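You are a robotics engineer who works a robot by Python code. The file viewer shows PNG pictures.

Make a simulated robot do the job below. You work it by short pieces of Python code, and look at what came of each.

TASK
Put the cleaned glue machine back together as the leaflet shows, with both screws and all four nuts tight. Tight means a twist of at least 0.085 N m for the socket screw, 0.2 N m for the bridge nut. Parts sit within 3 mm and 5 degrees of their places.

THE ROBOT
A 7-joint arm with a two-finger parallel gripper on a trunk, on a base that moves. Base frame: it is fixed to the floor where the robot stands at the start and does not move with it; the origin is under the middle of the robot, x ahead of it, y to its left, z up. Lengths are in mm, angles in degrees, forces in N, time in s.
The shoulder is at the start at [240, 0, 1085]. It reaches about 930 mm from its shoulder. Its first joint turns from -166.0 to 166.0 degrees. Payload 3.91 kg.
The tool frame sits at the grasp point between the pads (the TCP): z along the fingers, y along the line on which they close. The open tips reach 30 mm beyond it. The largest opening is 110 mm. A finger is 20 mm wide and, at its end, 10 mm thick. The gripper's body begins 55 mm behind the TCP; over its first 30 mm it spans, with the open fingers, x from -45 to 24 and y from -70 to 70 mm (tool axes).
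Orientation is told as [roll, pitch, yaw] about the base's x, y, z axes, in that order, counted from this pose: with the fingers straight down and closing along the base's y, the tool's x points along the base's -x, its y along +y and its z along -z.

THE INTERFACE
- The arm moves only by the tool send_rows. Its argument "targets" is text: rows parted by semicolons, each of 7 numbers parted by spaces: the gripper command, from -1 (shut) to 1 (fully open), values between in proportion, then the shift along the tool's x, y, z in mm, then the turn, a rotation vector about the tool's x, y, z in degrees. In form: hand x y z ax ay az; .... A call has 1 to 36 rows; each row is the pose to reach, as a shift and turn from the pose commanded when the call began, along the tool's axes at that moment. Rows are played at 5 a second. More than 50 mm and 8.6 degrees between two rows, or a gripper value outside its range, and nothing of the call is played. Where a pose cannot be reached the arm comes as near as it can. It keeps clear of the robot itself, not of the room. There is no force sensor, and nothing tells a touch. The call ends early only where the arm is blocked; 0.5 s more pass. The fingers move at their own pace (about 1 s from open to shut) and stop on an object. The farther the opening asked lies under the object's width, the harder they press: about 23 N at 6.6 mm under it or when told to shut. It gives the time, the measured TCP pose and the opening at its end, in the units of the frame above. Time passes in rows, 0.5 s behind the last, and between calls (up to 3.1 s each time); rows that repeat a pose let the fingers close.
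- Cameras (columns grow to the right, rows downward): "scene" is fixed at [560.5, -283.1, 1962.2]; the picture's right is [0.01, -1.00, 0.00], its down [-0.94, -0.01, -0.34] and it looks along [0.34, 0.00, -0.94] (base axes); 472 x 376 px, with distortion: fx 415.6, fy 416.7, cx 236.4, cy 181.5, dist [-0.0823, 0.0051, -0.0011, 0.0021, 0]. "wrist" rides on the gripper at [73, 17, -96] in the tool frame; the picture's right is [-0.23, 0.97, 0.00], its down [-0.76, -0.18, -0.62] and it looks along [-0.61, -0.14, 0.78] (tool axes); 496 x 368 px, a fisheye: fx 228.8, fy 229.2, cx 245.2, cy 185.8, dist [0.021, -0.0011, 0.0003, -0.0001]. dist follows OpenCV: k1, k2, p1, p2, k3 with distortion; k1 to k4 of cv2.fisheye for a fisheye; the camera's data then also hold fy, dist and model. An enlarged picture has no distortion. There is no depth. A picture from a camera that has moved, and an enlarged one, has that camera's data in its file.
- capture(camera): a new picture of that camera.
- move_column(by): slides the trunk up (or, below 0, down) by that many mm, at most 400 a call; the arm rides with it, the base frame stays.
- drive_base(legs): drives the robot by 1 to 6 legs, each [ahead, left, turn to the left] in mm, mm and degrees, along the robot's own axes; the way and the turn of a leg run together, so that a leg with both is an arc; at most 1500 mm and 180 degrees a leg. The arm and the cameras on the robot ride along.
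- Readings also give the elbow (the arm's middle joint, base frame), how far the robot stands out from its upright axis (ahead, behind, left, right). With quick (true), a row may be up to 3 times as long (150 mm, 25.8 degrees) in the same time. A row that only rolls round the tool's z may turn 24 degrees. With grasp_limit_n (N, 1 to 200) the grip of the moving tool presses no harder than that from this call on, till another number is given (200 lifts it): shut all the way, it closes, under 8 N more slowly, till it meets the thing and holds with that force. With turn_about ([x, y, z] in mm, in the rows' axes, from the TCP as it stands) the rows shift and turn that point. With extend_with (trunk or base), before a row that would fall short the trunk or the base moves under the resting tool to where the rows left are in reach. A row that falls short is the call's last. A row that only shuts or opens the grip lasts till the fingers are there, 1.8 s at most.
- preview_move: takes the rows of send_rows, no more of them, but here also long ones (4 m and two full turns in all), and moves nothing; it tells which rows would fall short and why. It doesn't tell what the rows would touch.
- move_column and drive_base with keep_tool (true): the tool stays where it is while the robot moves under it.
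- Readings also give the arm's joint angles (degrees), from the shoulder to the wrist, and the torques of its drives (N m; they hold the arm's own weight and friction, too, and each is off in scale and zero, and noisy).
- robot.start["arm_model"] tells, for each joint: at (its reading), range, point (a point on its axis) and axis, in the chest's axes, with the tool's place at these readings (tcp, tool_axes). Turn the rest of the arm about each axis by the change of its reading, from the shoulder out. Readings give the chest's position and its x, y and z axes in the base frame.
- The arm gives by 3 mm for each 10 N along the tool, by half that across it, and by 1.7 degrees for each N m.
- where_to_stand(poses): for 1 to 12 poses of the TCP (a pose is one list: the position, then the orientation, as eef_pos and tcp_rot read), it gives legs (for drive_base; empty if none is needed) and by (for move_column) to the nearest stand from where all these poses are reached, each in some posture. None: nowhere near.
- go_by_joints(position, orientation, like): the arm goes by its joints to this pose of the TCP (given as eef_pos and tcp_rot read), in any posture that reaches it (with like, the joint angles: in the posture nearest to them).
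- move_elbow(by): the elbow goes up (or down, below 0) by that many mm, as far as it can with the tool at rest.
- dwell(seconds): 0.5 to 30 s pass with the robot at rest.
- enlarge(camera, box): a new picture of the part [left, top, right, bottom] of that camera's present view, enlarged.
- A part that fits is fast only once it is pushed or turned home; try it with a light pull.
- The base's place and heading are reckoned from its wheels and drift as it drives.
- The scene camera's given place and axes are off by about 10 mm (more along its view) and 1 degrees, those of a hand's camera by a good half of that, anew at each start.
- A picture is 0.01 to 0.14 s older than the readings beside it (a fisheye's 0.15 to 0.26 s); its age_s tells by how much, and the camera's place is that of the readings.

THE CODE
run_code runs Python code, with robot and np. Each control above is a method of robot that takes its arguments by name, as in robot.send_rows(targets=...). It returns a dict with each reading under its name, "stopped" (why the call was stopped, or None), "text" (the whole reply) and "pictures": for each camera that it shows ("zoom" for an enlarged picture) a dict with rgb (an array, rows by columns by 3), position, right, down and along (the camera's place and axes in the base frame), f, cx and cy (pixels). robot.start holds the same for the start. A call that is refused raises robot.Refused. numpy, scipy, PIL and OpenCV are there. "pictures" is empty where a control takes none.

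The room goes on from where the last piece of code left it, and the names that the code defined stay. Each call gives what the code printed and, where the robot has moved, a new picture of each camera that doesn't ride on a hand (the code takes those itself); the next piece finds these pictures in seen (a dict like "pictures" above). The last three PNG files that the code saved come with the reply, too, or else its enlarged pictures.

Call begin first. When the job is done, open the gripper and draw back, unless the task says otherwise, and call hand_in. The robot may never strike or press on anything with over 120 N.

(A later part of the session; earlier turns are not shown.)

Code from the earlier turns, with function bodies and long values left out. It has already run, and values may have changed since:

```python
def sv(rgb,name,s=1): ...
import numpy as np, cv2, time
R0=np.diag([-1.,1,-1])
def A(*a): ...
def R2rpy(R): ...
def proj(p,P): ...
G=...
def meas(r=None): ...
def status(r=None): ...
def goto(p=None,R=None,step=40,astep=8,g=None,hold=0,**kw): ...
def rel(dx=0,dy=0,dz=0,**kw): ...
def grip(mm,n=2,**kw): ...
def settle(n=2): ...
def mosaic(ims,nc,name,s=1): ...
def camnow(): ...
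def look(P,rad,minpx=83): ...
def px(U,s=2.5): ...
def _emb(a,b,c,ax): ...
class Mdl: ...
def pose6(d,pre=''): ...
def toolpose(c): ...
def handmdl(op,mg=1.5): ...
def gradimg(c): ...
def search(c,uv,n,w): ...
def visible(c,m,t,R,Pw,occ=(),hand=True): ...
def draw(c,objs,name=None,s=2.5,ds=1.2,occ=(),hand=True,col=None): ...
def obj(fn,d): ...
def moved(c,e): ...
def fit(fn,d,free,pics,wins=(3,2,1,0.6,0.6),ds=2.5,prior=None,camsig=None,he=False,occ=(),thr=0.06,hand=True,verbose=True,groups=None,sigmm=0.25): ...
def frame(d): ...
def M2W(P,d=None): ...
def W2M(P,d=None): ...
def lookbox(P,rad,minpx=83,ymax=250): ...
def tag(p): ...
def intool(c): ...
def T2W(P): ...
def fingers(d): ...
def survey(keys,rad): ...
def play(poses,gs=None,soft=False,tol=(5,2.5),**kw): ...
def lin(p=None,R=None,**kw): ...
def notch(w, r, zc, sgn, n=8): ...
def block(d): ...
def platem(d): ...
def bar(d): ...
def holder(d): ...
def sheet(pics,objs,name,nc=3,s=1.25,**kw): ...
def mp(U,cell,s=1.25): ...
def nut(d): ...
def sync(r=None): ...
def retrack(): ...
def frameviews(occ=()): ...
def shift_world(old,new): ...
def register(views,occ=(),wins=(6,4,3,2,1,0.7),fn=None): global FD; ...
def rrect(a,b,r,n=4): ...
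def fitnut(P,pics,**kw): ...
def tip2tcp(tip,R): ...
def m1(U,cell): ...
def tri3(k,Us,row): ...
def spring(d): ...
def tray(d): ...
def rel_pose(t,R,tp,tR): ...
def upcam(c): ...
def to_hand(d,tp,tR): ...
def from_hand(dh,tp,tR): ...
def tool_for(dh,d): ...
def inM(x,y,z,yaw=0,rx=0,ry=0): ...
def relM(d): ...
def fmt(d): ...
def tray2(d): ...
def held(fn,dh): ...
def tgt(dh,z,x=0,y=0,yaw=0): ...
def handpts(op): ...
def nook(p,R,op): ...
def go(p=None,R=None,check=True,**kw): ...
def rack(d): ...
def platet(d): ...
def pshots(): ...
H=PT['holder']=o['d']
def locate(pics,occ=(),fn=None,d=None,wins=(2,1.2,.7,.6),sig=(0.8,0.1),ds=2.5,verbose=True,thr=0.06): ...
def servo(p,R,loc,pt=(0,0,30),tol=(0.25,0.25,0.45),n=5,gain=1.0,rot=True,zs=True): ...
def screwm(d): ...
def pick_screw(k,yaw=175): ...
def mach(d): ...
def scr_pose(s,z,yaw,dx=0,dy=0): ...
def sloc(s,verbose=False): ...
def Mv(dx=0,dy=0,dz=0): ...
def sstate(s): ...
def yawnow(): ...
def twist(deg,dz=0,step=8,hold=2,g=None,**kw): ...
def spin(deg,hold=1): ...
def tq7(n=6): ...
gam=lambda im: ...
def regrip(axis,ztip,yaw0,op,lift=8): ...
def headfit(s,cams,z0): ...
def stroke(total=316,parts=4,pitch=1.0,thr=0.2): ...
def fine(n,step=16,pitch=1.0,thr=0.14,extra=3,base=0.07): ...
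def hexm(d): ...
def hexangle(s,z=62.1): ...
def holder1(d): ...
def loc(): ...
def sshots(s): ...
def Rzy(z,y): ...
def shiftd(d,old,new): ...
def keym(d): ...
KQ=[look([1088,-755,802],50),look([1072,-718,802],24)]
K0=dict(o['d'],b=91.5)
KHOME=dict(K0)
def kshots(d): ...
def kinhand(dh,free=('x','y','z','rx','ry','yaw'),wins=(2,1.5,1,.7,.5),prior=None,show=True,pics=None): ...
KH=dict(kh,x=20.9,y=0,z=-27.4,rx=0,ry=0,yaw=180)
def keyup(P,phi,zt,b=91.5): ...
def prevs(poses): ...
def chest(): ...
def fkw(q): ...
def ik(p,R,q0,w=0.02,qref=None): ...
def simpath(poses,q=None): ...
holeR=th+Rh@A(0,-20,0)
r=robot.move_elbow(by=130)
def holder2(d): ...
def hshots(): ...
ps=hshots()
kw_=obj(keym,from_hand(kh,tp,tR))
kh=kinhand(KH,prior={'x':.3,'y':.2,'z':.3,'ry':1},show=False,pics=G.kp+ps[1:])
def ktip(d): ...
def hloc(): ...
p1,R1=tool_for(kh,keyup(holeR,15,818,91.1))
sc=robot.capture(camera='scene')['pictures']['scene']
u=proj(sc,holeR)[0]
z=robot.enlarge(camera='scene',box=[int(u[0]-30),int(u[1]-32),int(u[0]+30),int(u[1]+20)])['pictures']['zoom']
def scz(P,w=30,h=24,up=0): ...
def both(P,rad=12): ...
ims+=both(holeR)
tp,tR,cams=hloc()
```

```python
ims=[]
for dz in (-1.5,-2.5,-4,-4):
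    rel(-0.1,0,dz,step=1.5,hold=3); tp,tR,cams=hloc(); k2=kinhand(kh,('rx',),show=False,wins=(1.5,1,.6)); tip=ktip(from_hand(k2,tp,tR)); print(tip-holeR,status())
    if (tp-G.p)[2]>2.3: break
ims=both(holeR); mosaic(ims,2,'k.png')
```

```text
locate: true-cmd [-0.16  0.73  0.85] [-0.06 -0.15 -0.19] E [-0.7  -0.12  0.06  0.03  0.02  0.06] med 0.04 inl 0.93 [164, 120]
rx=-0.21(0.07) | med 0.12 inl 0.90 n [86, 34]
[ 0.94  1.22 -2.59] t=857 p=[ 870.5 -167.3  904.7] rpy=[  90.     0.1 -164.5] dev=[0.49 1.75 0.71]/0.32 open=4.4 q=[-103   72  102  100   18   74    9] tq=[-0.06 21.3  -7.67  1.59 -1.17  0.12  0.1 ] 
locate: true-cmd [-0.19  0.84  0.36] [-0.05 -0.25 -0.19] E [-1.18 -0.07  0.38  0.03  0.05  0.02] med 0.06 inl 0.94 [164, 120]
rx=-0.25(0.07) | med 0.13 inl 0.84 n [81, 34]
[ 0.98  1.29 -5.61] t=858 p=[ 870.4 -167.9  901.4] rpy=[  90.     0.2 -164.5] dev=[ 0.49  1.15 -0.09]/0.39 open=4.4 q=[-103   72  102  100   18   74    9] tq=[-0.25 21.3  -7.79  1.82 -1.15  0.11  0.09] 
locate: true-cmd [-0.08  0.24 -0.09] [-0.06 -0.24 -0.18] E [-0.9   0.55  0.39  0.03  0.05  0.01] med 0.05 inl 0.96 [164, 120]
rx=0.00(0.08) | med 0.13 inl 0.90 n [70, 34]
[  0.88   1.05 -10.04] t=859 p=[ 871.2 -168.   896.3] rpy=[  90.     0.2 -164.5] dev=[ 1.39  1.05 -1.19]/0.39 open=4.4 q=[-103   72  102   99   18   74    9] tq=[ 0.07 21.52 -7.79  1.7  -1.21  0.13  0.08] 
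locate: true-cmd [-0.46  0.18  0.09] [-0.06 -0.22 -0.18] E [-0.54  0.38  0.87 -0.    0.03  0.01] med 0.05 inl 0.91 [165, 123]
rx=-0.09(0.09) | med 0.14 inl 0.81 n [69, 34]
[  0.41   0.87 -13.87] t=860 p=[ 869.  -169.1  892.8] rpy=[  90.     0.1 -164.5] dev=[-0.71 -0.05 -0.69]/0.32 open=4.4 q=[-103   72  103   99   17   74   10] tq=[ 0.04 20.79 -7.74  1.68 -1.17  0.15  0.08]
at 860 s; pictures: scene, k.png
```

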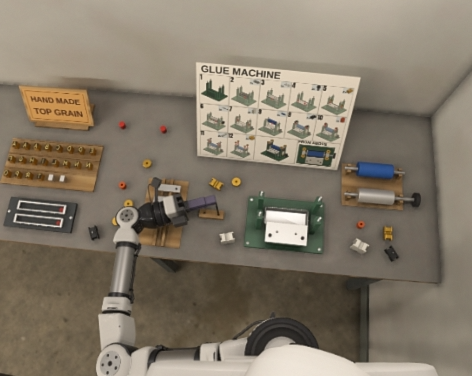

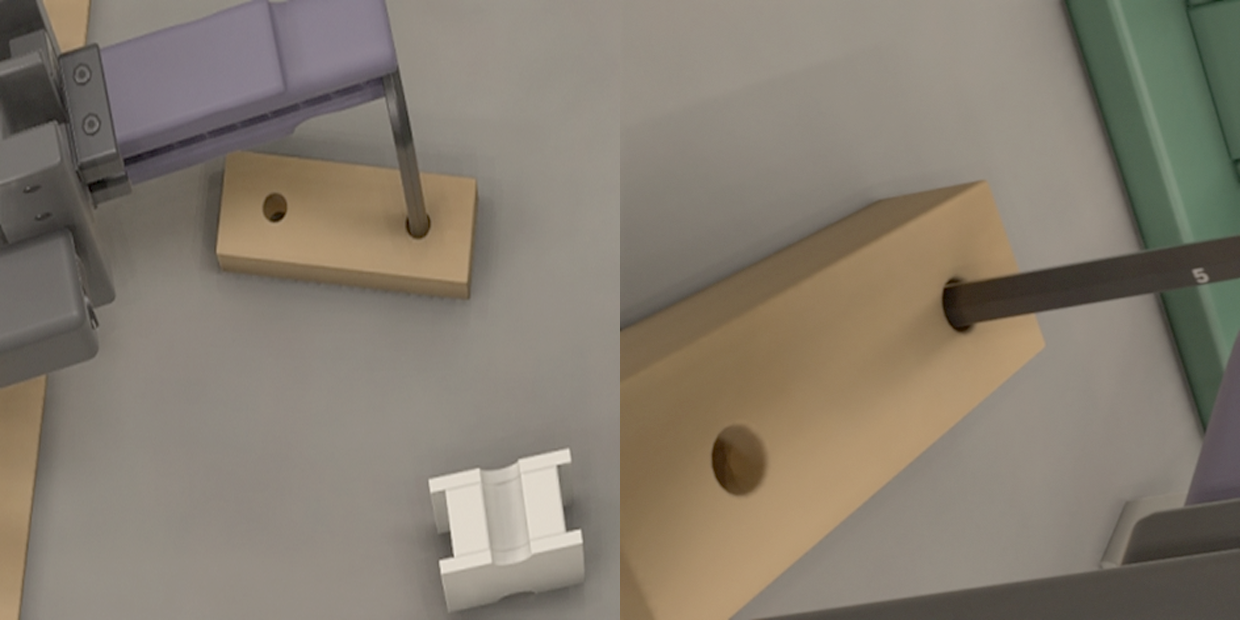

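```python
rel(dz=-0.8,hold=2); KREL=(G.p.copy(),G.R.copy()); print(status())
grip(8,4); print(status()); grip(13,3); G.r=robot.dwell(seconds=1); k2=kinhand(kh,show=False,wins=(6,4,3,2,1,.6))
grip(24,3); G.r=robot.dwell(seconds=1); k2=kinhand(k2,show=True,wins=(4,3,2,1,.6)); tp,tR,cams=hloc(); KS=from_hand(k2,tp,tR); print(pose6(KS),ktip(KS))
```

```text
t=861 p=[ 869.  -169.1  892.9] rpy=[  90.     0.2 -164.5] dev=[-0.71 -0.05  0.21]/0.39 open=4.4 q=[-103   72  103   99   17   74   10] tq=[ 0.11 21.15 -7.73  1.83 -1.2   0.17  0.07] 
t=862 p=[ 870.4 -169.1  891.6] rpy=[  89.8   -0.3 -164.5] dev=[ 0.69 -0.05 -1.09]/0.29 open=7.1 q=[-103   72  104   99   17   74   10] tq=[ 0.1  21.49 -7.65  1.75 -1.14  0.1   0.08] 
x=24.15(0.70) y=-0.91(0.21) z=-33.48(0.94) rx=-1.61(0.30) ry=-6.37(0.81) yaw=180.62(0.23) | med 0.12 inl 0.74 n [151, 120]
x=20.35(0.65) y=-1.09(0.17) z=-33.21(0.93) rx=3.07(0.23) ry=-13.40(0.62) yaw=179.06(0.19) | med 0.10 inl 0.75 n [173, 161]
locate: true-cmd [-0.44  0.18 -0.06] [-0.03  0.27 -0.19] E [-0.92  0.9   0.79  0.02  0.02  0.03] med 0.06 inl 0.94 [150, 102]
(array([ 858.52, -206.31,  891.53]), array([[ 0.88, -0.02, -0.48],
       [ 0.48,  0.05,  0.87],
       [ 0.01, -1.  ,  0.05]])) [ 856.96 -201.46  800.58]
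at 866 s; pictures: scene, k.png
```

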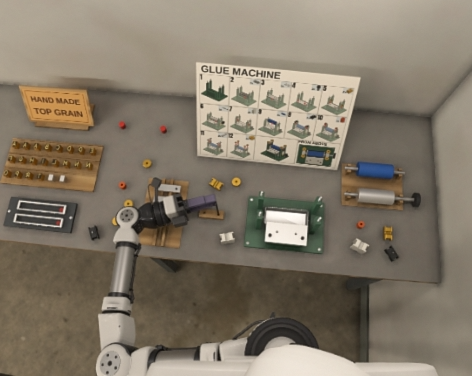

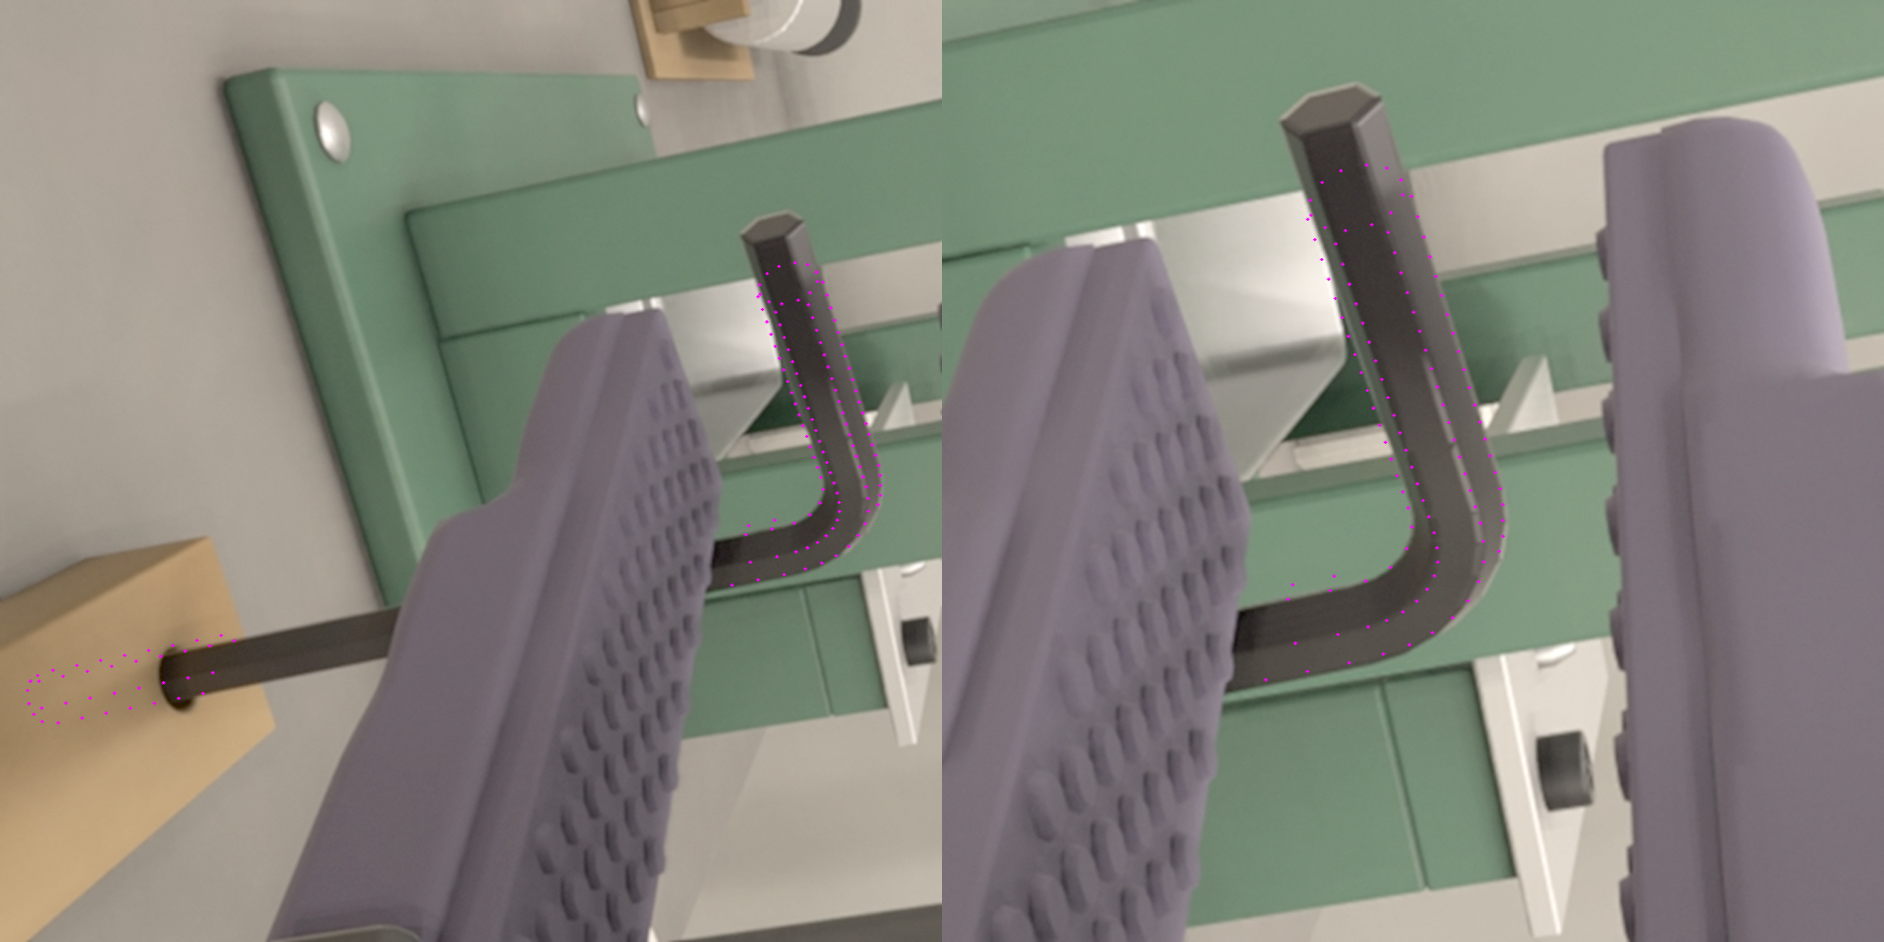

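```python
goto(G.p-G.R[:,2]*22,step=8,hold=1); goto(G.p-G.R[:,2]*6+A(0,0,40),step=15); G.contact=False
go(G.p+A(0,0,75),step=25); print(status(),G.r['elbow'])
go([865,-170,1020],195,astep=6); print(status(),G.r['elbow'])
grip(40,3)
KP=[]
for p,y in (([860,-200,955],195),([858,-203,955],130),([858,-203,955],70)):
    go(p,y); print(status(),G.r['elbow']); KP+=[lookbox([holeR,holeR+A(0,0,78),holeR+A(36,10,75)],8),look(holeR+A(16,3,72),24)]
KS0=keyup(holeR+A(0,0,0),15,800,91.5); KS0['b']=91.5
mosaic([draw(dict(c,rgb=gam(c['rgb'])),[obj(keym,KS0)],None,1.25,ds=1.5,occ=[obj(holder2,H)]) for c in KP],3,'k.png')
```

```text
t=870 p=[ 861.2 -141.5 1008.4] rpy=[  89.8   -0.3 -164.5] dev=[-0.9   0.56  0.58]/0.28 open=24.3 q=[-104   81   94  102    9   76    1] tq=[-0.08 21.64 -7.87  0.88 -1.12  0.    0.16]  [449.2, 11.2, 1025.0]
t=874 p=[ 865.1 -168.4 1020. ] rpy=[  -0.1    0.1 -165.1] dev=[ 0.07  1.53 -0.01]/0.17 open=24.3 q=[-88 105  76 119  70  94 -49] tq=[-0.29 18.96 -7.   -1.55  0.   -0.04  0.17]  [549.6, 2.4, 1186.4]
t=877 p=[ 860.8 -199.   954.5] rpy=[  -0.1    0.1 -165.1] dev=[ 0.74  0.95 -0.49]/0.17 open=40.1 q=[-86 102  83 126  76  88 -55] tq=[-0.56 18.48 -7.38 -1.23 -0.08  0.01  0.18]  [564.6, 8.1, 1164.4]
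t=879 p=[ 856.7 -203.6  955.6] rpy=[ -0.1   0.2 130.3] dev=[-1.2  -0.56  0.58]/0.36 open=40.1 q=[-85  96  81 126  80  94   8] tq=[ 0.02 20.1  -6.92 -0.67 -0.04 -0.01  0.  ]  [567.7, 11.8, 1129.5]
t=882 p=[ 857.6 -201.7  955.4] rpy=[ 0.1 -0.3 70.1] dev=[-0.38  1.25  0.35]/0.32 open=40.1 q=[-85  92  79 126  82  98  67] tq=[-0.3  20.54 -6.94 -0.95 -0.05 -0.07  0.02]  [571.8, 11.8, 1105.0]
at 882 s; pictures: scene, k.png
```

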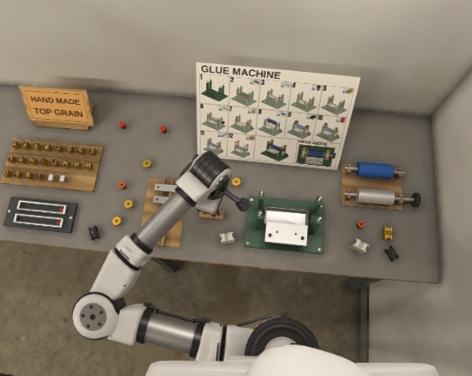

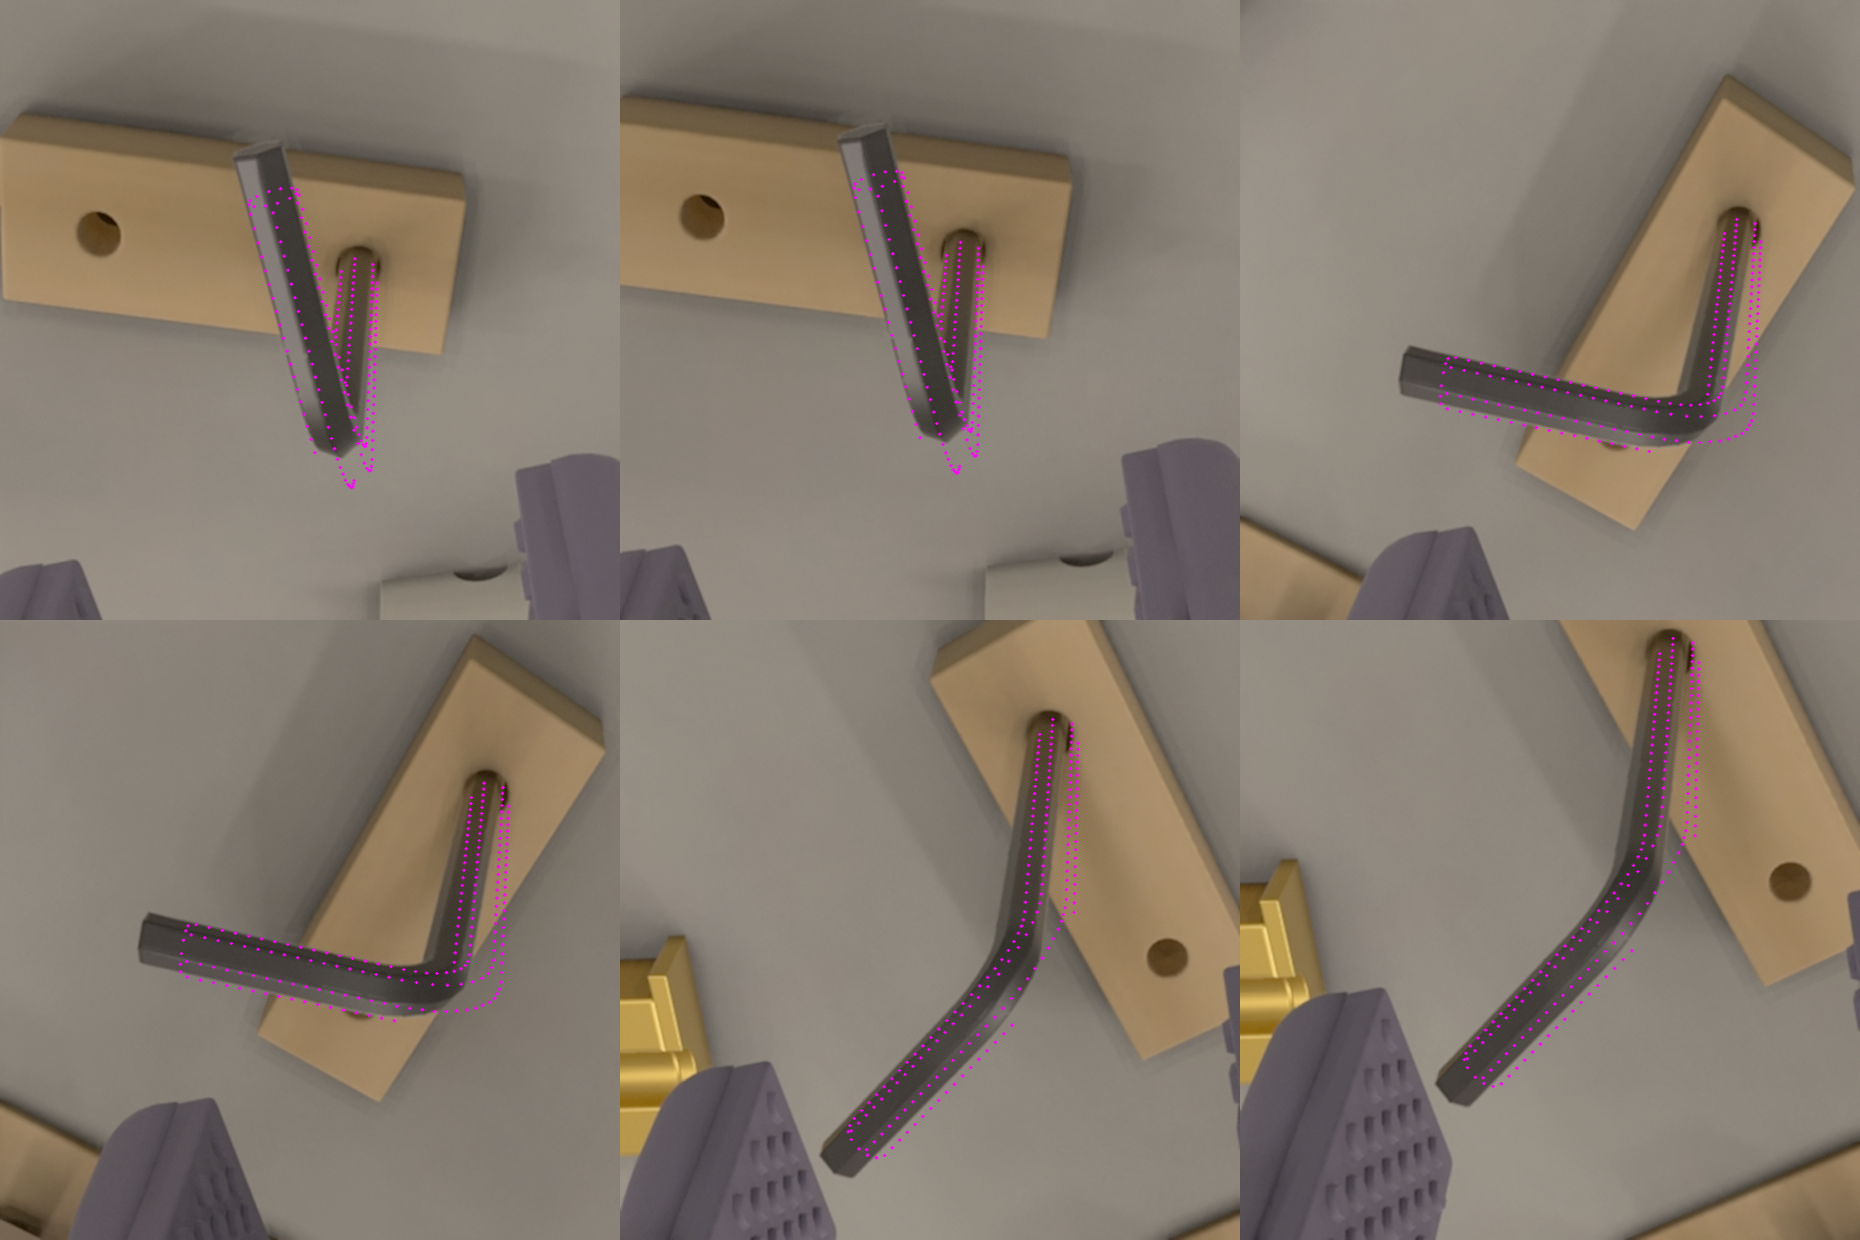

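```python
def keyv(d):
    m=Mdl(); s=d['s']/2; R=s/np.cos(np.pi/6); hx=[(R,0),(R/2,s),(-R/2,s),(-R,0),(-R/2,-s),(R/2,-s)]; rb=d['rb']; b=d['b']
    m.prism(hx,'z',0,b-rb,ends=(1,0)); m.prism([(v,b+u) for u,v in hx],'x',rb,d['a'],ends=(0,1))
    t=np.linspace(0,np.pi/2,5); f=lambda u,a:(rb-(rb-u)*np.cos(a),b-rb+(rb-u)*np.sin(a))
    for u,y in hx:
        P=[(f(u,a)[0],y,f(u,a)[1]) for a in t]
        for i in range(4): m.line(P[i],P[i+1])
    for i in range(4): m.prism([f(R*.7,t[i]),f(-R*.7,t[i]),f(-R*.7,t[i+1]),f(R*.7,t[i+1])],'y',-s*.95,s*.95,edges=False)
    return m
KV=dict(x=holeR[0]-.4,y=holeR[1],z=800,rx=0,ry=2.7,yaw=15,s=5,a=32.8,b=91.1,rb=8)
cams=[]
for i in (0,2,4):
    o=fit(holder2,H,[],KP[i:i+2],wins=(2,1.2,.7,.5),ds=1.5,camsig=(.8,.1),occ=[obj(keyv,KV)],sigmm=.2,verbose=False,groups=[0,0]); cams+=o['cams']; print(o['E'],o['inl'])
o=fit(keyv,KV,['x','y','rx','ry','yaw','b'],cams,wins=(2,1.5,1,.7,.5),ds=1,camsig=(.3,.05),occ=[obj(holder2,H)],thr=.05,sigmm=.15,groups=[0,0,1,1,2,2]); KV=o['d']; print(o['E'])
mosaic([draw(dict(c,rgb=gam(c['rgb'])),[obj(keyv,KV)],None,1.25,ds=1.5,occ=[obj(holder2,H)]) for c in o['cams'][::2]],3,'k.png')
```

```text
[[-0.62 -0.23  0.23 -0.01  0.03 -0.02]] 0.9468085106382979
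[[-0.69  0.26 -0.02  0.02  0.07 -0.08]] 0.9479768786127167
[[-1.05  0.54  0.52  0.03  0.06 -0.01]] 0.9831932773109243
x=856.30(0.22) y=-201.78(0.23) rx=-0.02(0.07) ry=2.44(0.08) yaw=15.44(0.08) b=92.94(0.34) | med 0.09 inl 0.85 n [200, 200, 243, 243, 244, 244]
[[-0.01 -0.06 -0.04  0.01  0.   -0.01]
 [ 0.    0.05 -0.02 -0.01 -0.    0.01]
 [ 0.    0.01  0.06 -0.01  0.    0.  ]]
at 882 s; pictures: k.png
```

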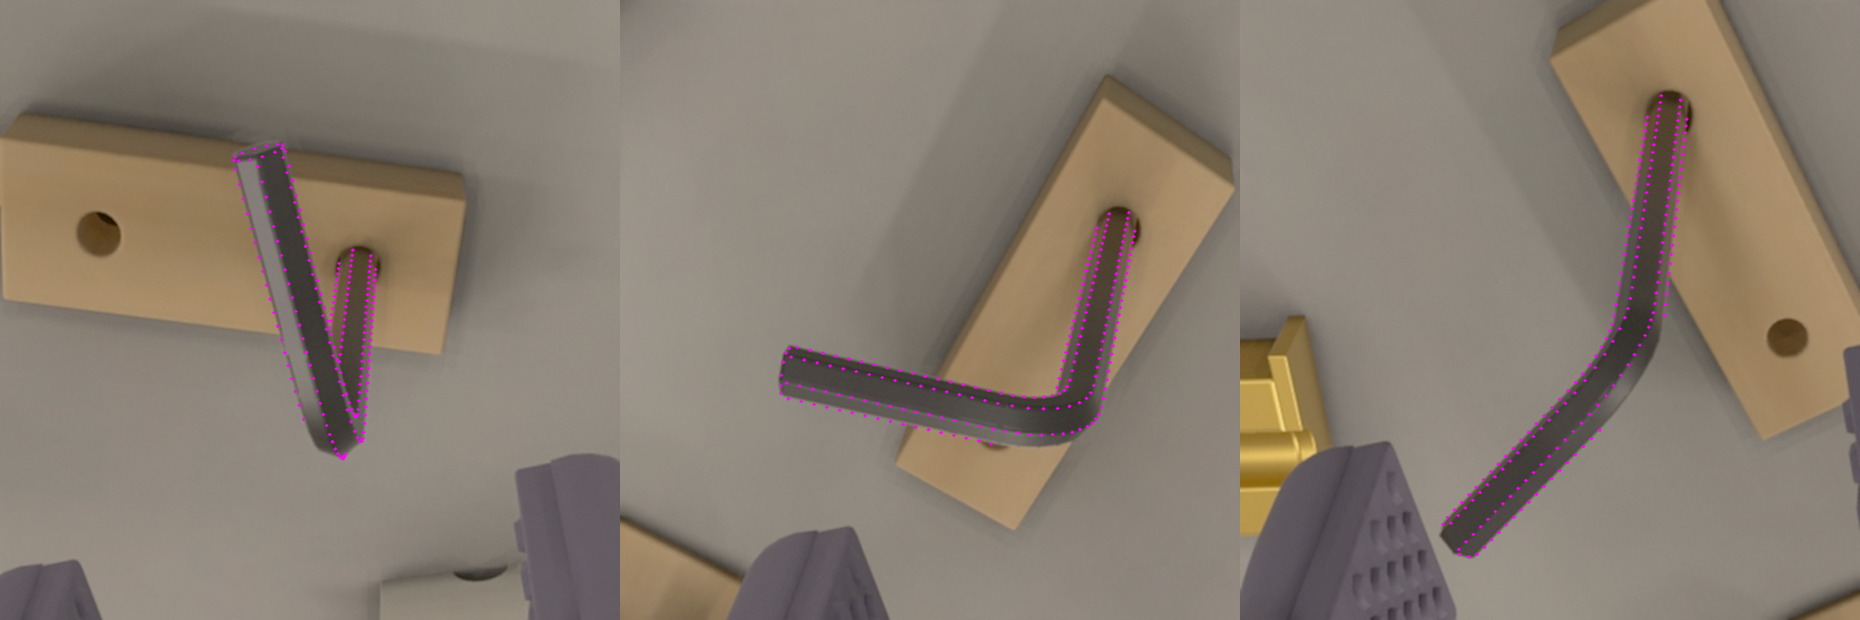

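```python
KV.update(b=92.0,z=800.7)
want=dict(KV,x=0,y=0,z=-98,rx=0,ry=0,yaw=180)
pg,Rg=tool_for(want,KV); print(pg,R2rpy(Rg))
go([858,-203,955],130); go(pg-Rg[:,2]*50,Rg); grip(20,3)
def kvshots(d):
    t,R=pose6(d); return [lookbox([t,t+R@A(d['a'],0,d['b']),t+R@A(0,0,60)],7),look(t+R@A(0,0,12),16)]
def kvhand(dh,free=('x','y','z','rx','ry','yaw'),wins=(1.5,1,.7,.5),prior=None,show=True,pics=None,occ=()):
    pics=pics or kvshots(from_hand(dh,G.p,G.R)); G.kp=pics
    o=fit(keyv,dh,list(free),[upcam(c) for c in pics],wins=wins,ds=1,thr=0.05,sigmm=.15,prior=prior,occ=occ)
    if show: mosaic([draw(dict(c,rgb=gam(c['rgb'])),[obj(keyv,o['d'])],None,1.9,ds=1.5,occ=occ) for c in o['cams']],2,'k.png')
    return o['d']
def hloc2(): return locate([look(A(H['x'],H['y']-3,815),48)],fn=holder2,d=H,wins=(2,1.2,.7,.5),sig=(1.,.12),ds=1.5,occ=[obj(keyv,KV)])
go(pg+A(.6,-.2,0),Rg,step=8); tp,tR,cams=servo(pg,Rg,hloc2,pt=(0,0,15),tol=(.4,.35,.8),n=3,rot=False)
kv=to_hand(KV,tp,tR); print(fmt(kv)); Hh=to_hand(H,tp,tR)
kv=kvhand(kv,('x','y','rx','ry','yaw'),occ=[obj(holder2,Hh)],prior={'x':.3,'y':.3,'rx':.3,'ry':.3}); print(status())
```

```text
[ 860.31 -200.63  898.61] [   0.02   -2.44 -164.56]
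locate: true-cmd [-0.54 -0.73  0.56] [-0.14  0.03  0.19] E [-0.76 -0.28  1.26 -0.    0.01 -0.01] med 0.07 inl 0.92 [164]
  err [-0.07  1.   -0.51] [ 0.15 -0.03 -0.19]
locate: true-cmd [-0.51 -0.65 -0.15] [-0.19  0.02  0.18] E [-0.63 -0.22  0.33  0.01  0.    0.01] med 0.07 inl 0.93 [165]
  err [-0.04 -0.07  0.72] [ 0.2  -0.02 -0.18]
x=-0.02 y=-0.22 z=-97.29 rx=0.20 ry=-0.07 yaw=179.83
x=0.02(0.24) y=-0.16(0.10) rx=0.19(0.07) ry=-0.08(0.14) yaw=179.92(0.11) | med 0.05 inl 0.96 n [237, 200]
t=890 p=[ 861.5 -200.5  897.7] rpy=[   0.2   -2.5 -164.4] dev=[ 0.64 -0.65 -0.35]/0.25 open=20.0 q=[-84  98  91 125  82  86 -56] tq=[-0.23 19.85 -7.28 -0.92 -0.06 -0.02  0.09]
at 891 s; pictures: scene, k.png
```

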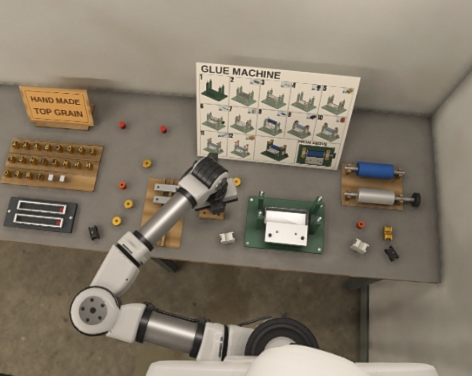

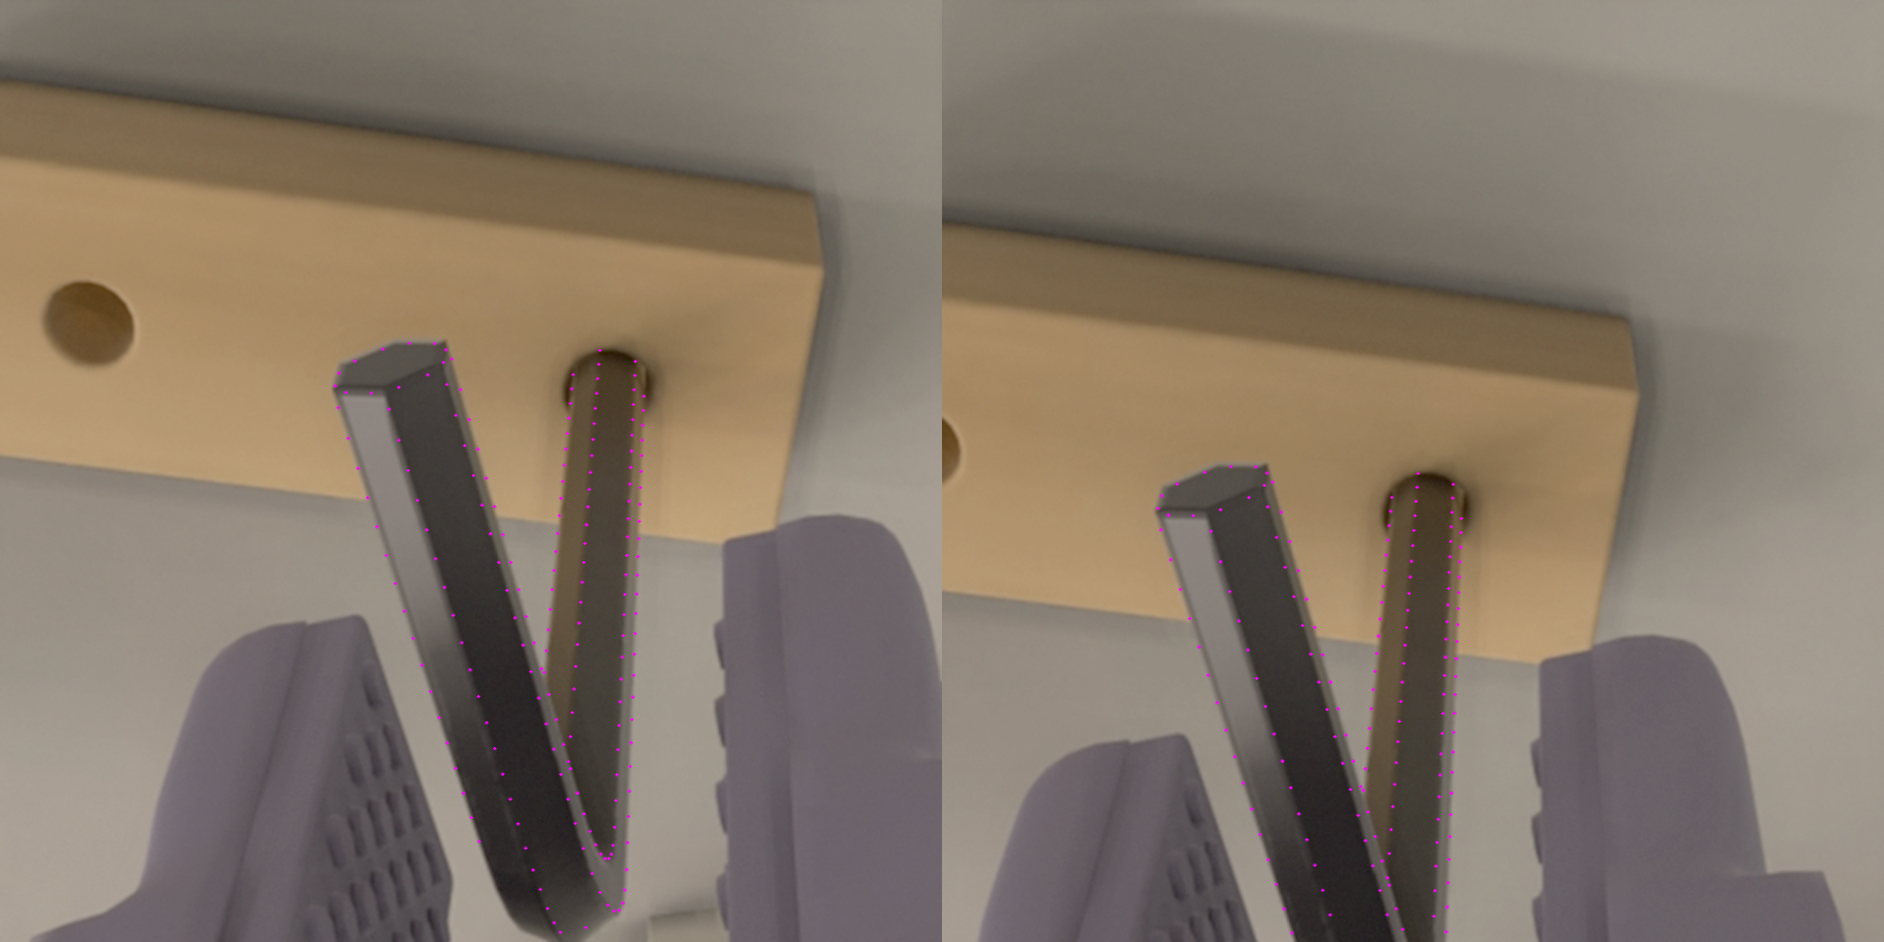

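```python
G.contact=True
grip(12,3); grip(7.5,3); print(status()); grip(0,4); print(status())
goto(G.p-G.R[:,2]*6,step=2,hold=1); goto(G.p-G.R[:,2]*22,step=5,hold=2); G.contact=False; print(status())
go(G.p+A(0,0,20),180,step=10)
kv=kvhand(kv,prior={'x':.3,'y':.2,'z':.5,'rx':.3,'ry':.5,'yaw':.5}); print(status())
```

```text
t=893 p=[ 861.5 -200.6  897.7] rpy=[   0.2   -2.5 -164.4] dev=[ 0.64 -0.75 -0.35]/0.25 open=8.2 q=[-84  98  91 125  82  86 -56] tq=[-0.28 19.94 -7.41 -0.96 -0.02 -0.01  0.09] 
t=894 p=[ 861.5 -200.5  897.7] rpy=[   0.2   -2.5 -164.4] dev=[ 0.64 -0.65 -0.35]/0.25 open=4.5 q=[-84  98  91 125  82  86 -56] tq=[-0.06 19.82 -7.17 -0.76 -0.09 -0.03  0.05] 
t=897 p=[ 860.9 -199.4  926.5] rpy=[   0.2   -2.5 -164.4] dev=[-1.1   0.12  0.48]/0.25 open=4.5 q=[-85 100  87 125  78  88 -55] tq=[ 0.01 19.58 -6.88 -1.02 -0.08  0.04  0.09] 
x=-0.01(0.17) y=0.00(0.08) z=-97.22(0.40) rx=-0.10(0.08) ry=-0.08(0.08) yaw=179.97(0.18) | med 0.07 inl 0.97 n [165, 157]
t=899 p=[ 861.3 -198.   948.1] rpy=[  0.1   0.  180. ] dev=[-0.68  1.47  2.  ]/0.10 open=4.5 q=[-86 100  84 126  78  89 -40] tq=[ 0.   19.43 -7.3  -1.2  -0.06 -0.03  0.07]
at 899 s; pictures: scene, k.png
```

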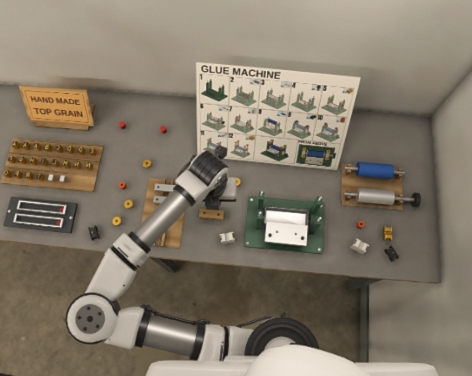

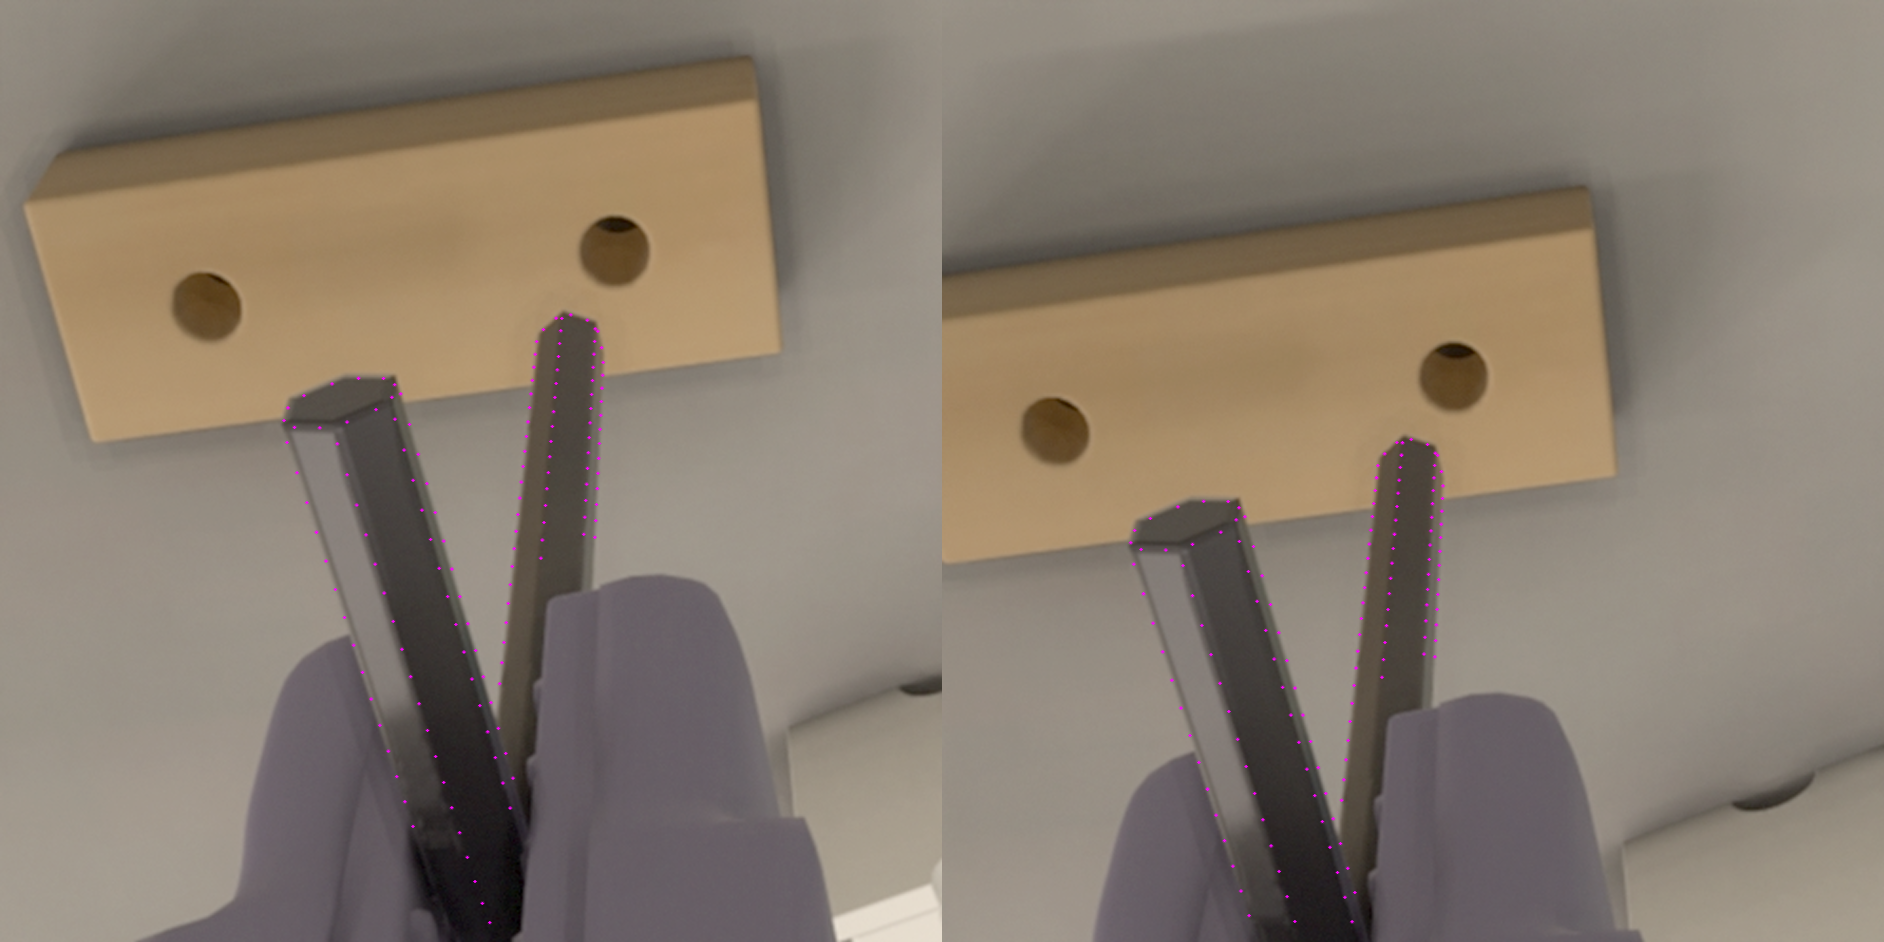

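```python
KVH=dict(kv)
go(A(G.p[0],G.p[1],1078),step=30)
sL=M2W([-64,43,68]); sR=M2W([-64,-43,68]); print(sL,sR)
go([sL[0],sL[1],1078],178.5,step=30); print(status(),G.r['elbow'])
go([sL[0],sL[1],sL[2]+97.2+22],178.5,step=20); print(status(),G.r['elbow'])
def kloc(s,verbose=True):
    pics=[look(M2W([-64,s*43,66]),14),lookbox(M2W([[-82,-55,62],[-27,-55,62],[-82,55,62],[-27,55,62],[-27,-75,120],[-80,s*100,0]]),10)]
    return locate(pics,fn=mach,occ=[held(keyv,kv)],verbose=verbose)
def hexfit(s,c,z=62.1,occ=()):
    best=None
    for yw in (0,15,30,45):
        d=dict(inM(-64,s*43,z),Rh=3.0,hh=5.9,R=4.85); d['yaw']=yw
        o=fit(hexm,d,['x','y','yaw','Rh'],[c],wins=(.8,.5,.4),ds=.4,sigmm=.1,thr=0.02,verbose=False,prior={'yaw':30,'Rh':.2,'x':.5,'y':.5},hand=False,occ=occ)
        if best is None or o['inl']>best['inl']: best=o
    d=best['d']; print('hex',round(d['yaw']%60,1),'Rh',round(d['Rh'],2),'inl',round(best['inl'],2),'at',relM(d)[:2]); return d
def gam2(im): return (255*(im/255.)**0.45).astype(np.uint8)
def crop(c,P,objs=(),half=70,s=4.4,g=gam2):
    u=proj(c,P)[0].round().astype(int); im=draw(dict(c,rgb=g(c['rgb'])),list(objs),None,s,ds=.6,hand=False) if objs else cv2.resize(g(c['rgb']),None,fx=s,fy=s,interpolation=cv2.INTER_CUBIC)
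    return cv2.getRectSubPix(im,(int(2*half*s),int(2*half*s)),(float(u[0]*s),float(u[1]*s)))
tp,tR,cams=kloc(1); hx=hexfit(1,cams[0],occ=[obj(keyv,from_hand(kv,tp,tR))])
mosaic([crop(cams[0],sL),crop(cams[0],sL,[obj(hexm,hx)]),cv2.resize(cams[1]['rgb'],(616,616))],3,'k.png')
```

```text
[ 786.27 -343.63  877.77] [ 778.88 -429.31  877.77]
t=903 p=[ 786.4 -343.8 1076.2] rpy=[  0.1  -0.1 178.5] dev=[ 0.13 -0.17 -1.74]/0.14 open=4.5 q=[-77 112  60 134  53  94 -63] tq=[ 0.48 16.01 -5.26 -2.92 -0.05 -0.09 -0.01]  [608.7, -30.4, 1237.0]
t=905 p=[ 786.2 -344.2  996.5] rpy=[  0.1   0.  178.5] dev=[-0.07 -0.56 -0.45]/0.10 open=4.5 q=[-76 108  72 141  64  87 -66] tq=[ 0.75 15.2  -5.58 -2.35 -0.03  0.07  0.13]  [618.1, -21.8, 1206.3]
locate: true-cmd [-0.5  -0.89 -0.14] [-0.11  0.11 -0.12] E [-0.32 -0.46 -0.23 -0.07  0.1  -0.13] med 0.20 inl 0.64 [123, 755]
hex 59.1 Rh 2.96 inl 0.9 at [-63.92  42.9 ]
at 905 s; pictures: scene, k.png
```

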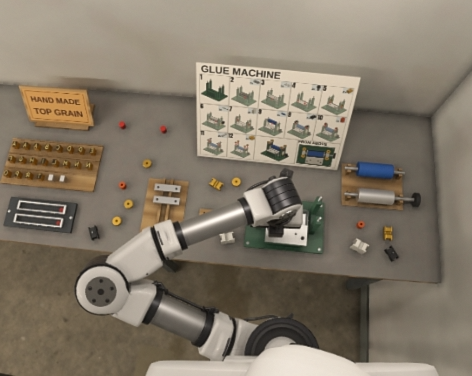

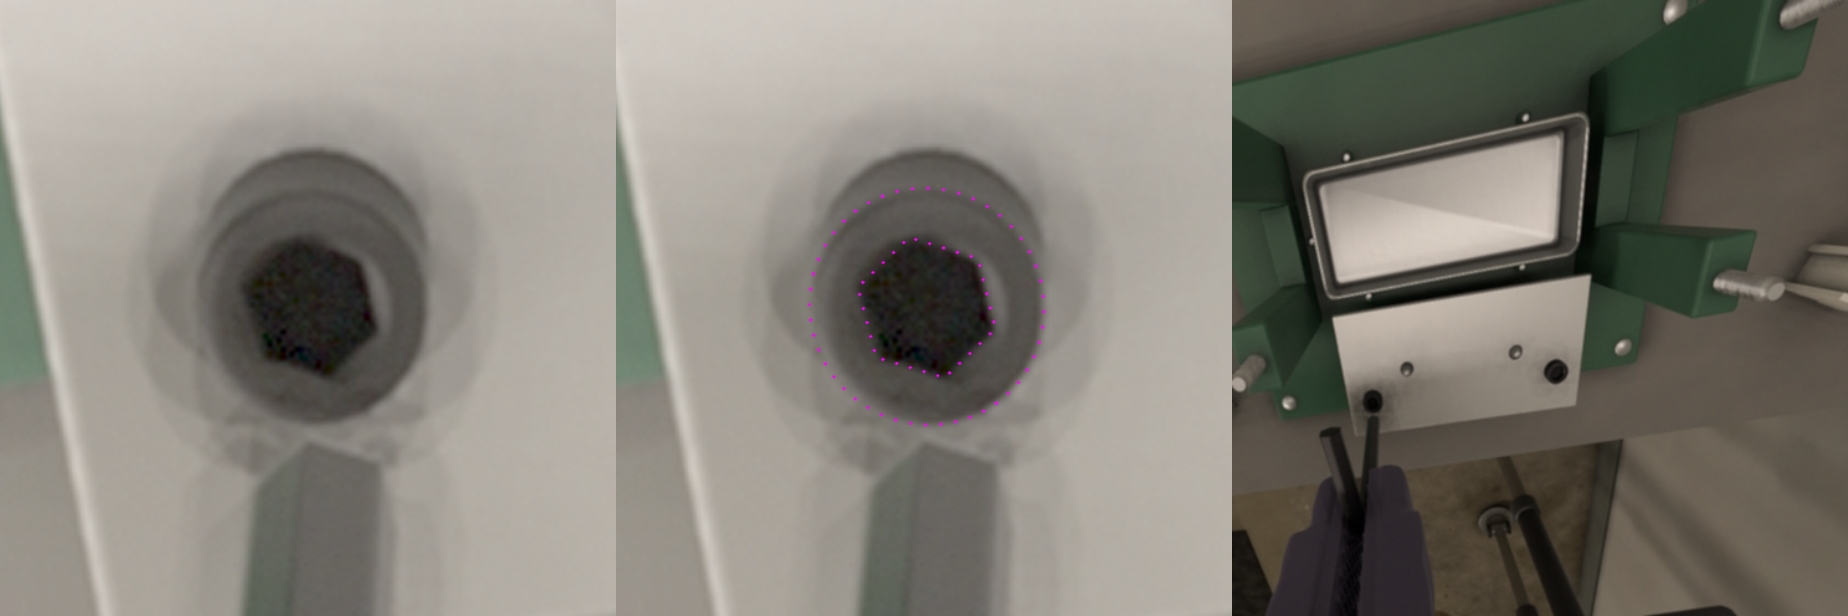

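```python
def kstate(s,ims=None,verbose=False):
    tp,tR,cams=kloc(s,verbose); d=from_hand(kv,tp,tR); m=relM(d)
    print('tip rel. head top: %s tilt %s yaw %.1f | cmd tip %s | tq7 %.2f open %.1f'%(m[:3]-A(-64,s*43,68),m[3:5],d['yaw']%360,relM(from_hand(kv,G.p,G.R))[:3]-A(-64,s*43,68),G.r['joint torques'][6],G.r['opening']))
    if ims is not None: ims.append(crop(cams[0],M2W([-64,s*43,68])))
    return m[:3]-A(-64,s*43,68)
def kpose(s,dz,yaw): p=M2W([-64,s*43,68+dz]); return tool_for(kv,dict(x=p[0],y=p[1],z=p[2],yaw=yaw+180))
p1,R1=kpose(1,1.6,179.0); goto(p1+A(.5,.8,0),R1,step=6,hold=3); G.contact=True
tp,tR,cams=servo(p1,R1,lambda:kloc(1,False),pt=(0,0,97.2),tol=(.2,.2,.7),n=6,rot=False,gain=.8)
ims=[]; kstate(1,ims)
rel(dz=-2.5,step=1,hold=3); kstate(1,ims)
mosaic(ims,3,'k.png')
```

```text
err [-0.05  0.19  0.55] [ 0.23 -0.06  0.15]
tip rel. head top: [ 0.06 -0.18  1.03] tilt [-0.23  0.06] yaw 358.8 | cmd tip [0.43 0.84 1.6 ] | tq7 0.08 open 4.5
tip rel. head top: [-0.06 -0.13 -0.94] tilt [-0.23  0.1 ] yaw 358.8 | cmd tip [ 0.43  0.84 -0.9 ] | tq7 0.09 open 4.5
at 908 s; pictures: scene, k.png
```

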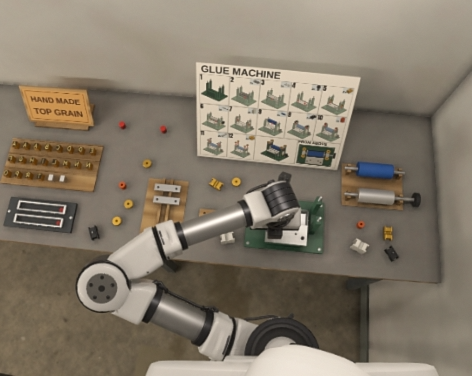

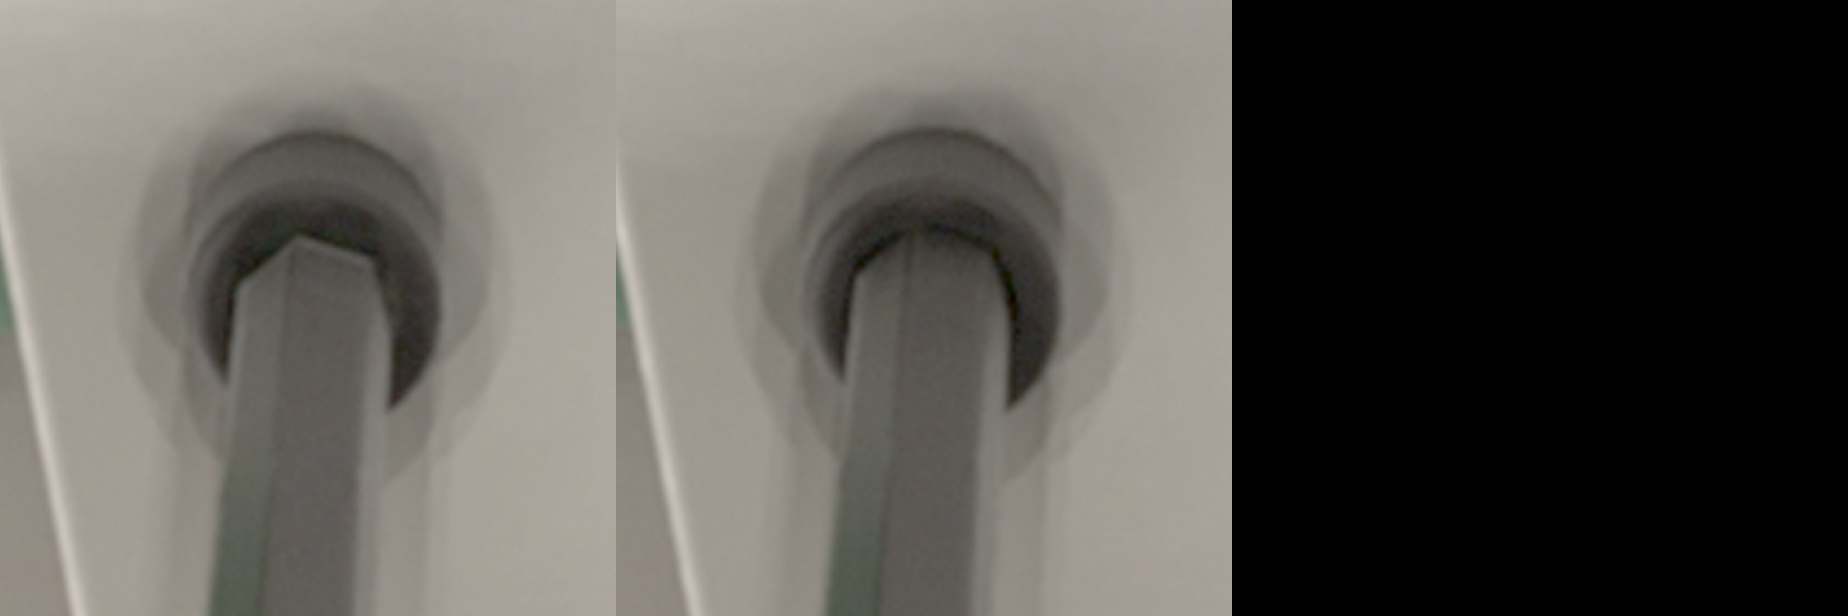

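```python
ims=[]
for i in range(4):
    rel(dz=-1.2,hold=3); m=kstate(1,ims)
    if m[2]-(relM(from_hand(kv,G.p,G.R))[2]-68)>1.0: break
k2=kvhand(kv,('x','z','ry'),prior={'x':.3,'z':1,'ry':.5},show=False,occ=[obj(screwm,to_hand(dict(inM(-64,43,62.1),R=5,hh=5.9,r=3,Ls=10),*meas()))])
mosaic(ims,3,'k.png'); print(tq7(8))
```

```text
tip rel. head top: [-0.2  -0.12 -2.29] tilt [-0.22  0.05] yaw 358.8 | cmd tip [ 0.43  0.84 -2.1 ] | tq7 0.05 open 4.5
tip rel. head top: [-0.21 -0.12 -3.44] tilt [-0.23  0.06] yaw 358.8 | cmd tip [ 0.43  0.84 -3.3 ] | tq7 0.06 open 4.5
tip rel. head top: [-0.23 -0.12 -3.58] tilt [-0.22  0.04] yaw 358.8 | cmd tip [ 0.43  0.84 -4.5 ] | tq7 0.09 open 4.5
tip rel. head top: [-0.22 -0.13 -3.64] tilt [-0.21 -0.01] yaw 358.8 | cmd tip [ 0.43  0.84 -5.7 ] | tq7 0.04 open 4.5
x=0.18(0.18) z=-97.19(0.13) ry=0.09(0.12) | med 0.07 inl 0.86 n [152, 143]
(np.float64(0.07250000000000001), np.float64(0.02680951323690902))
at 916 s; pictures: scene, k.png
```

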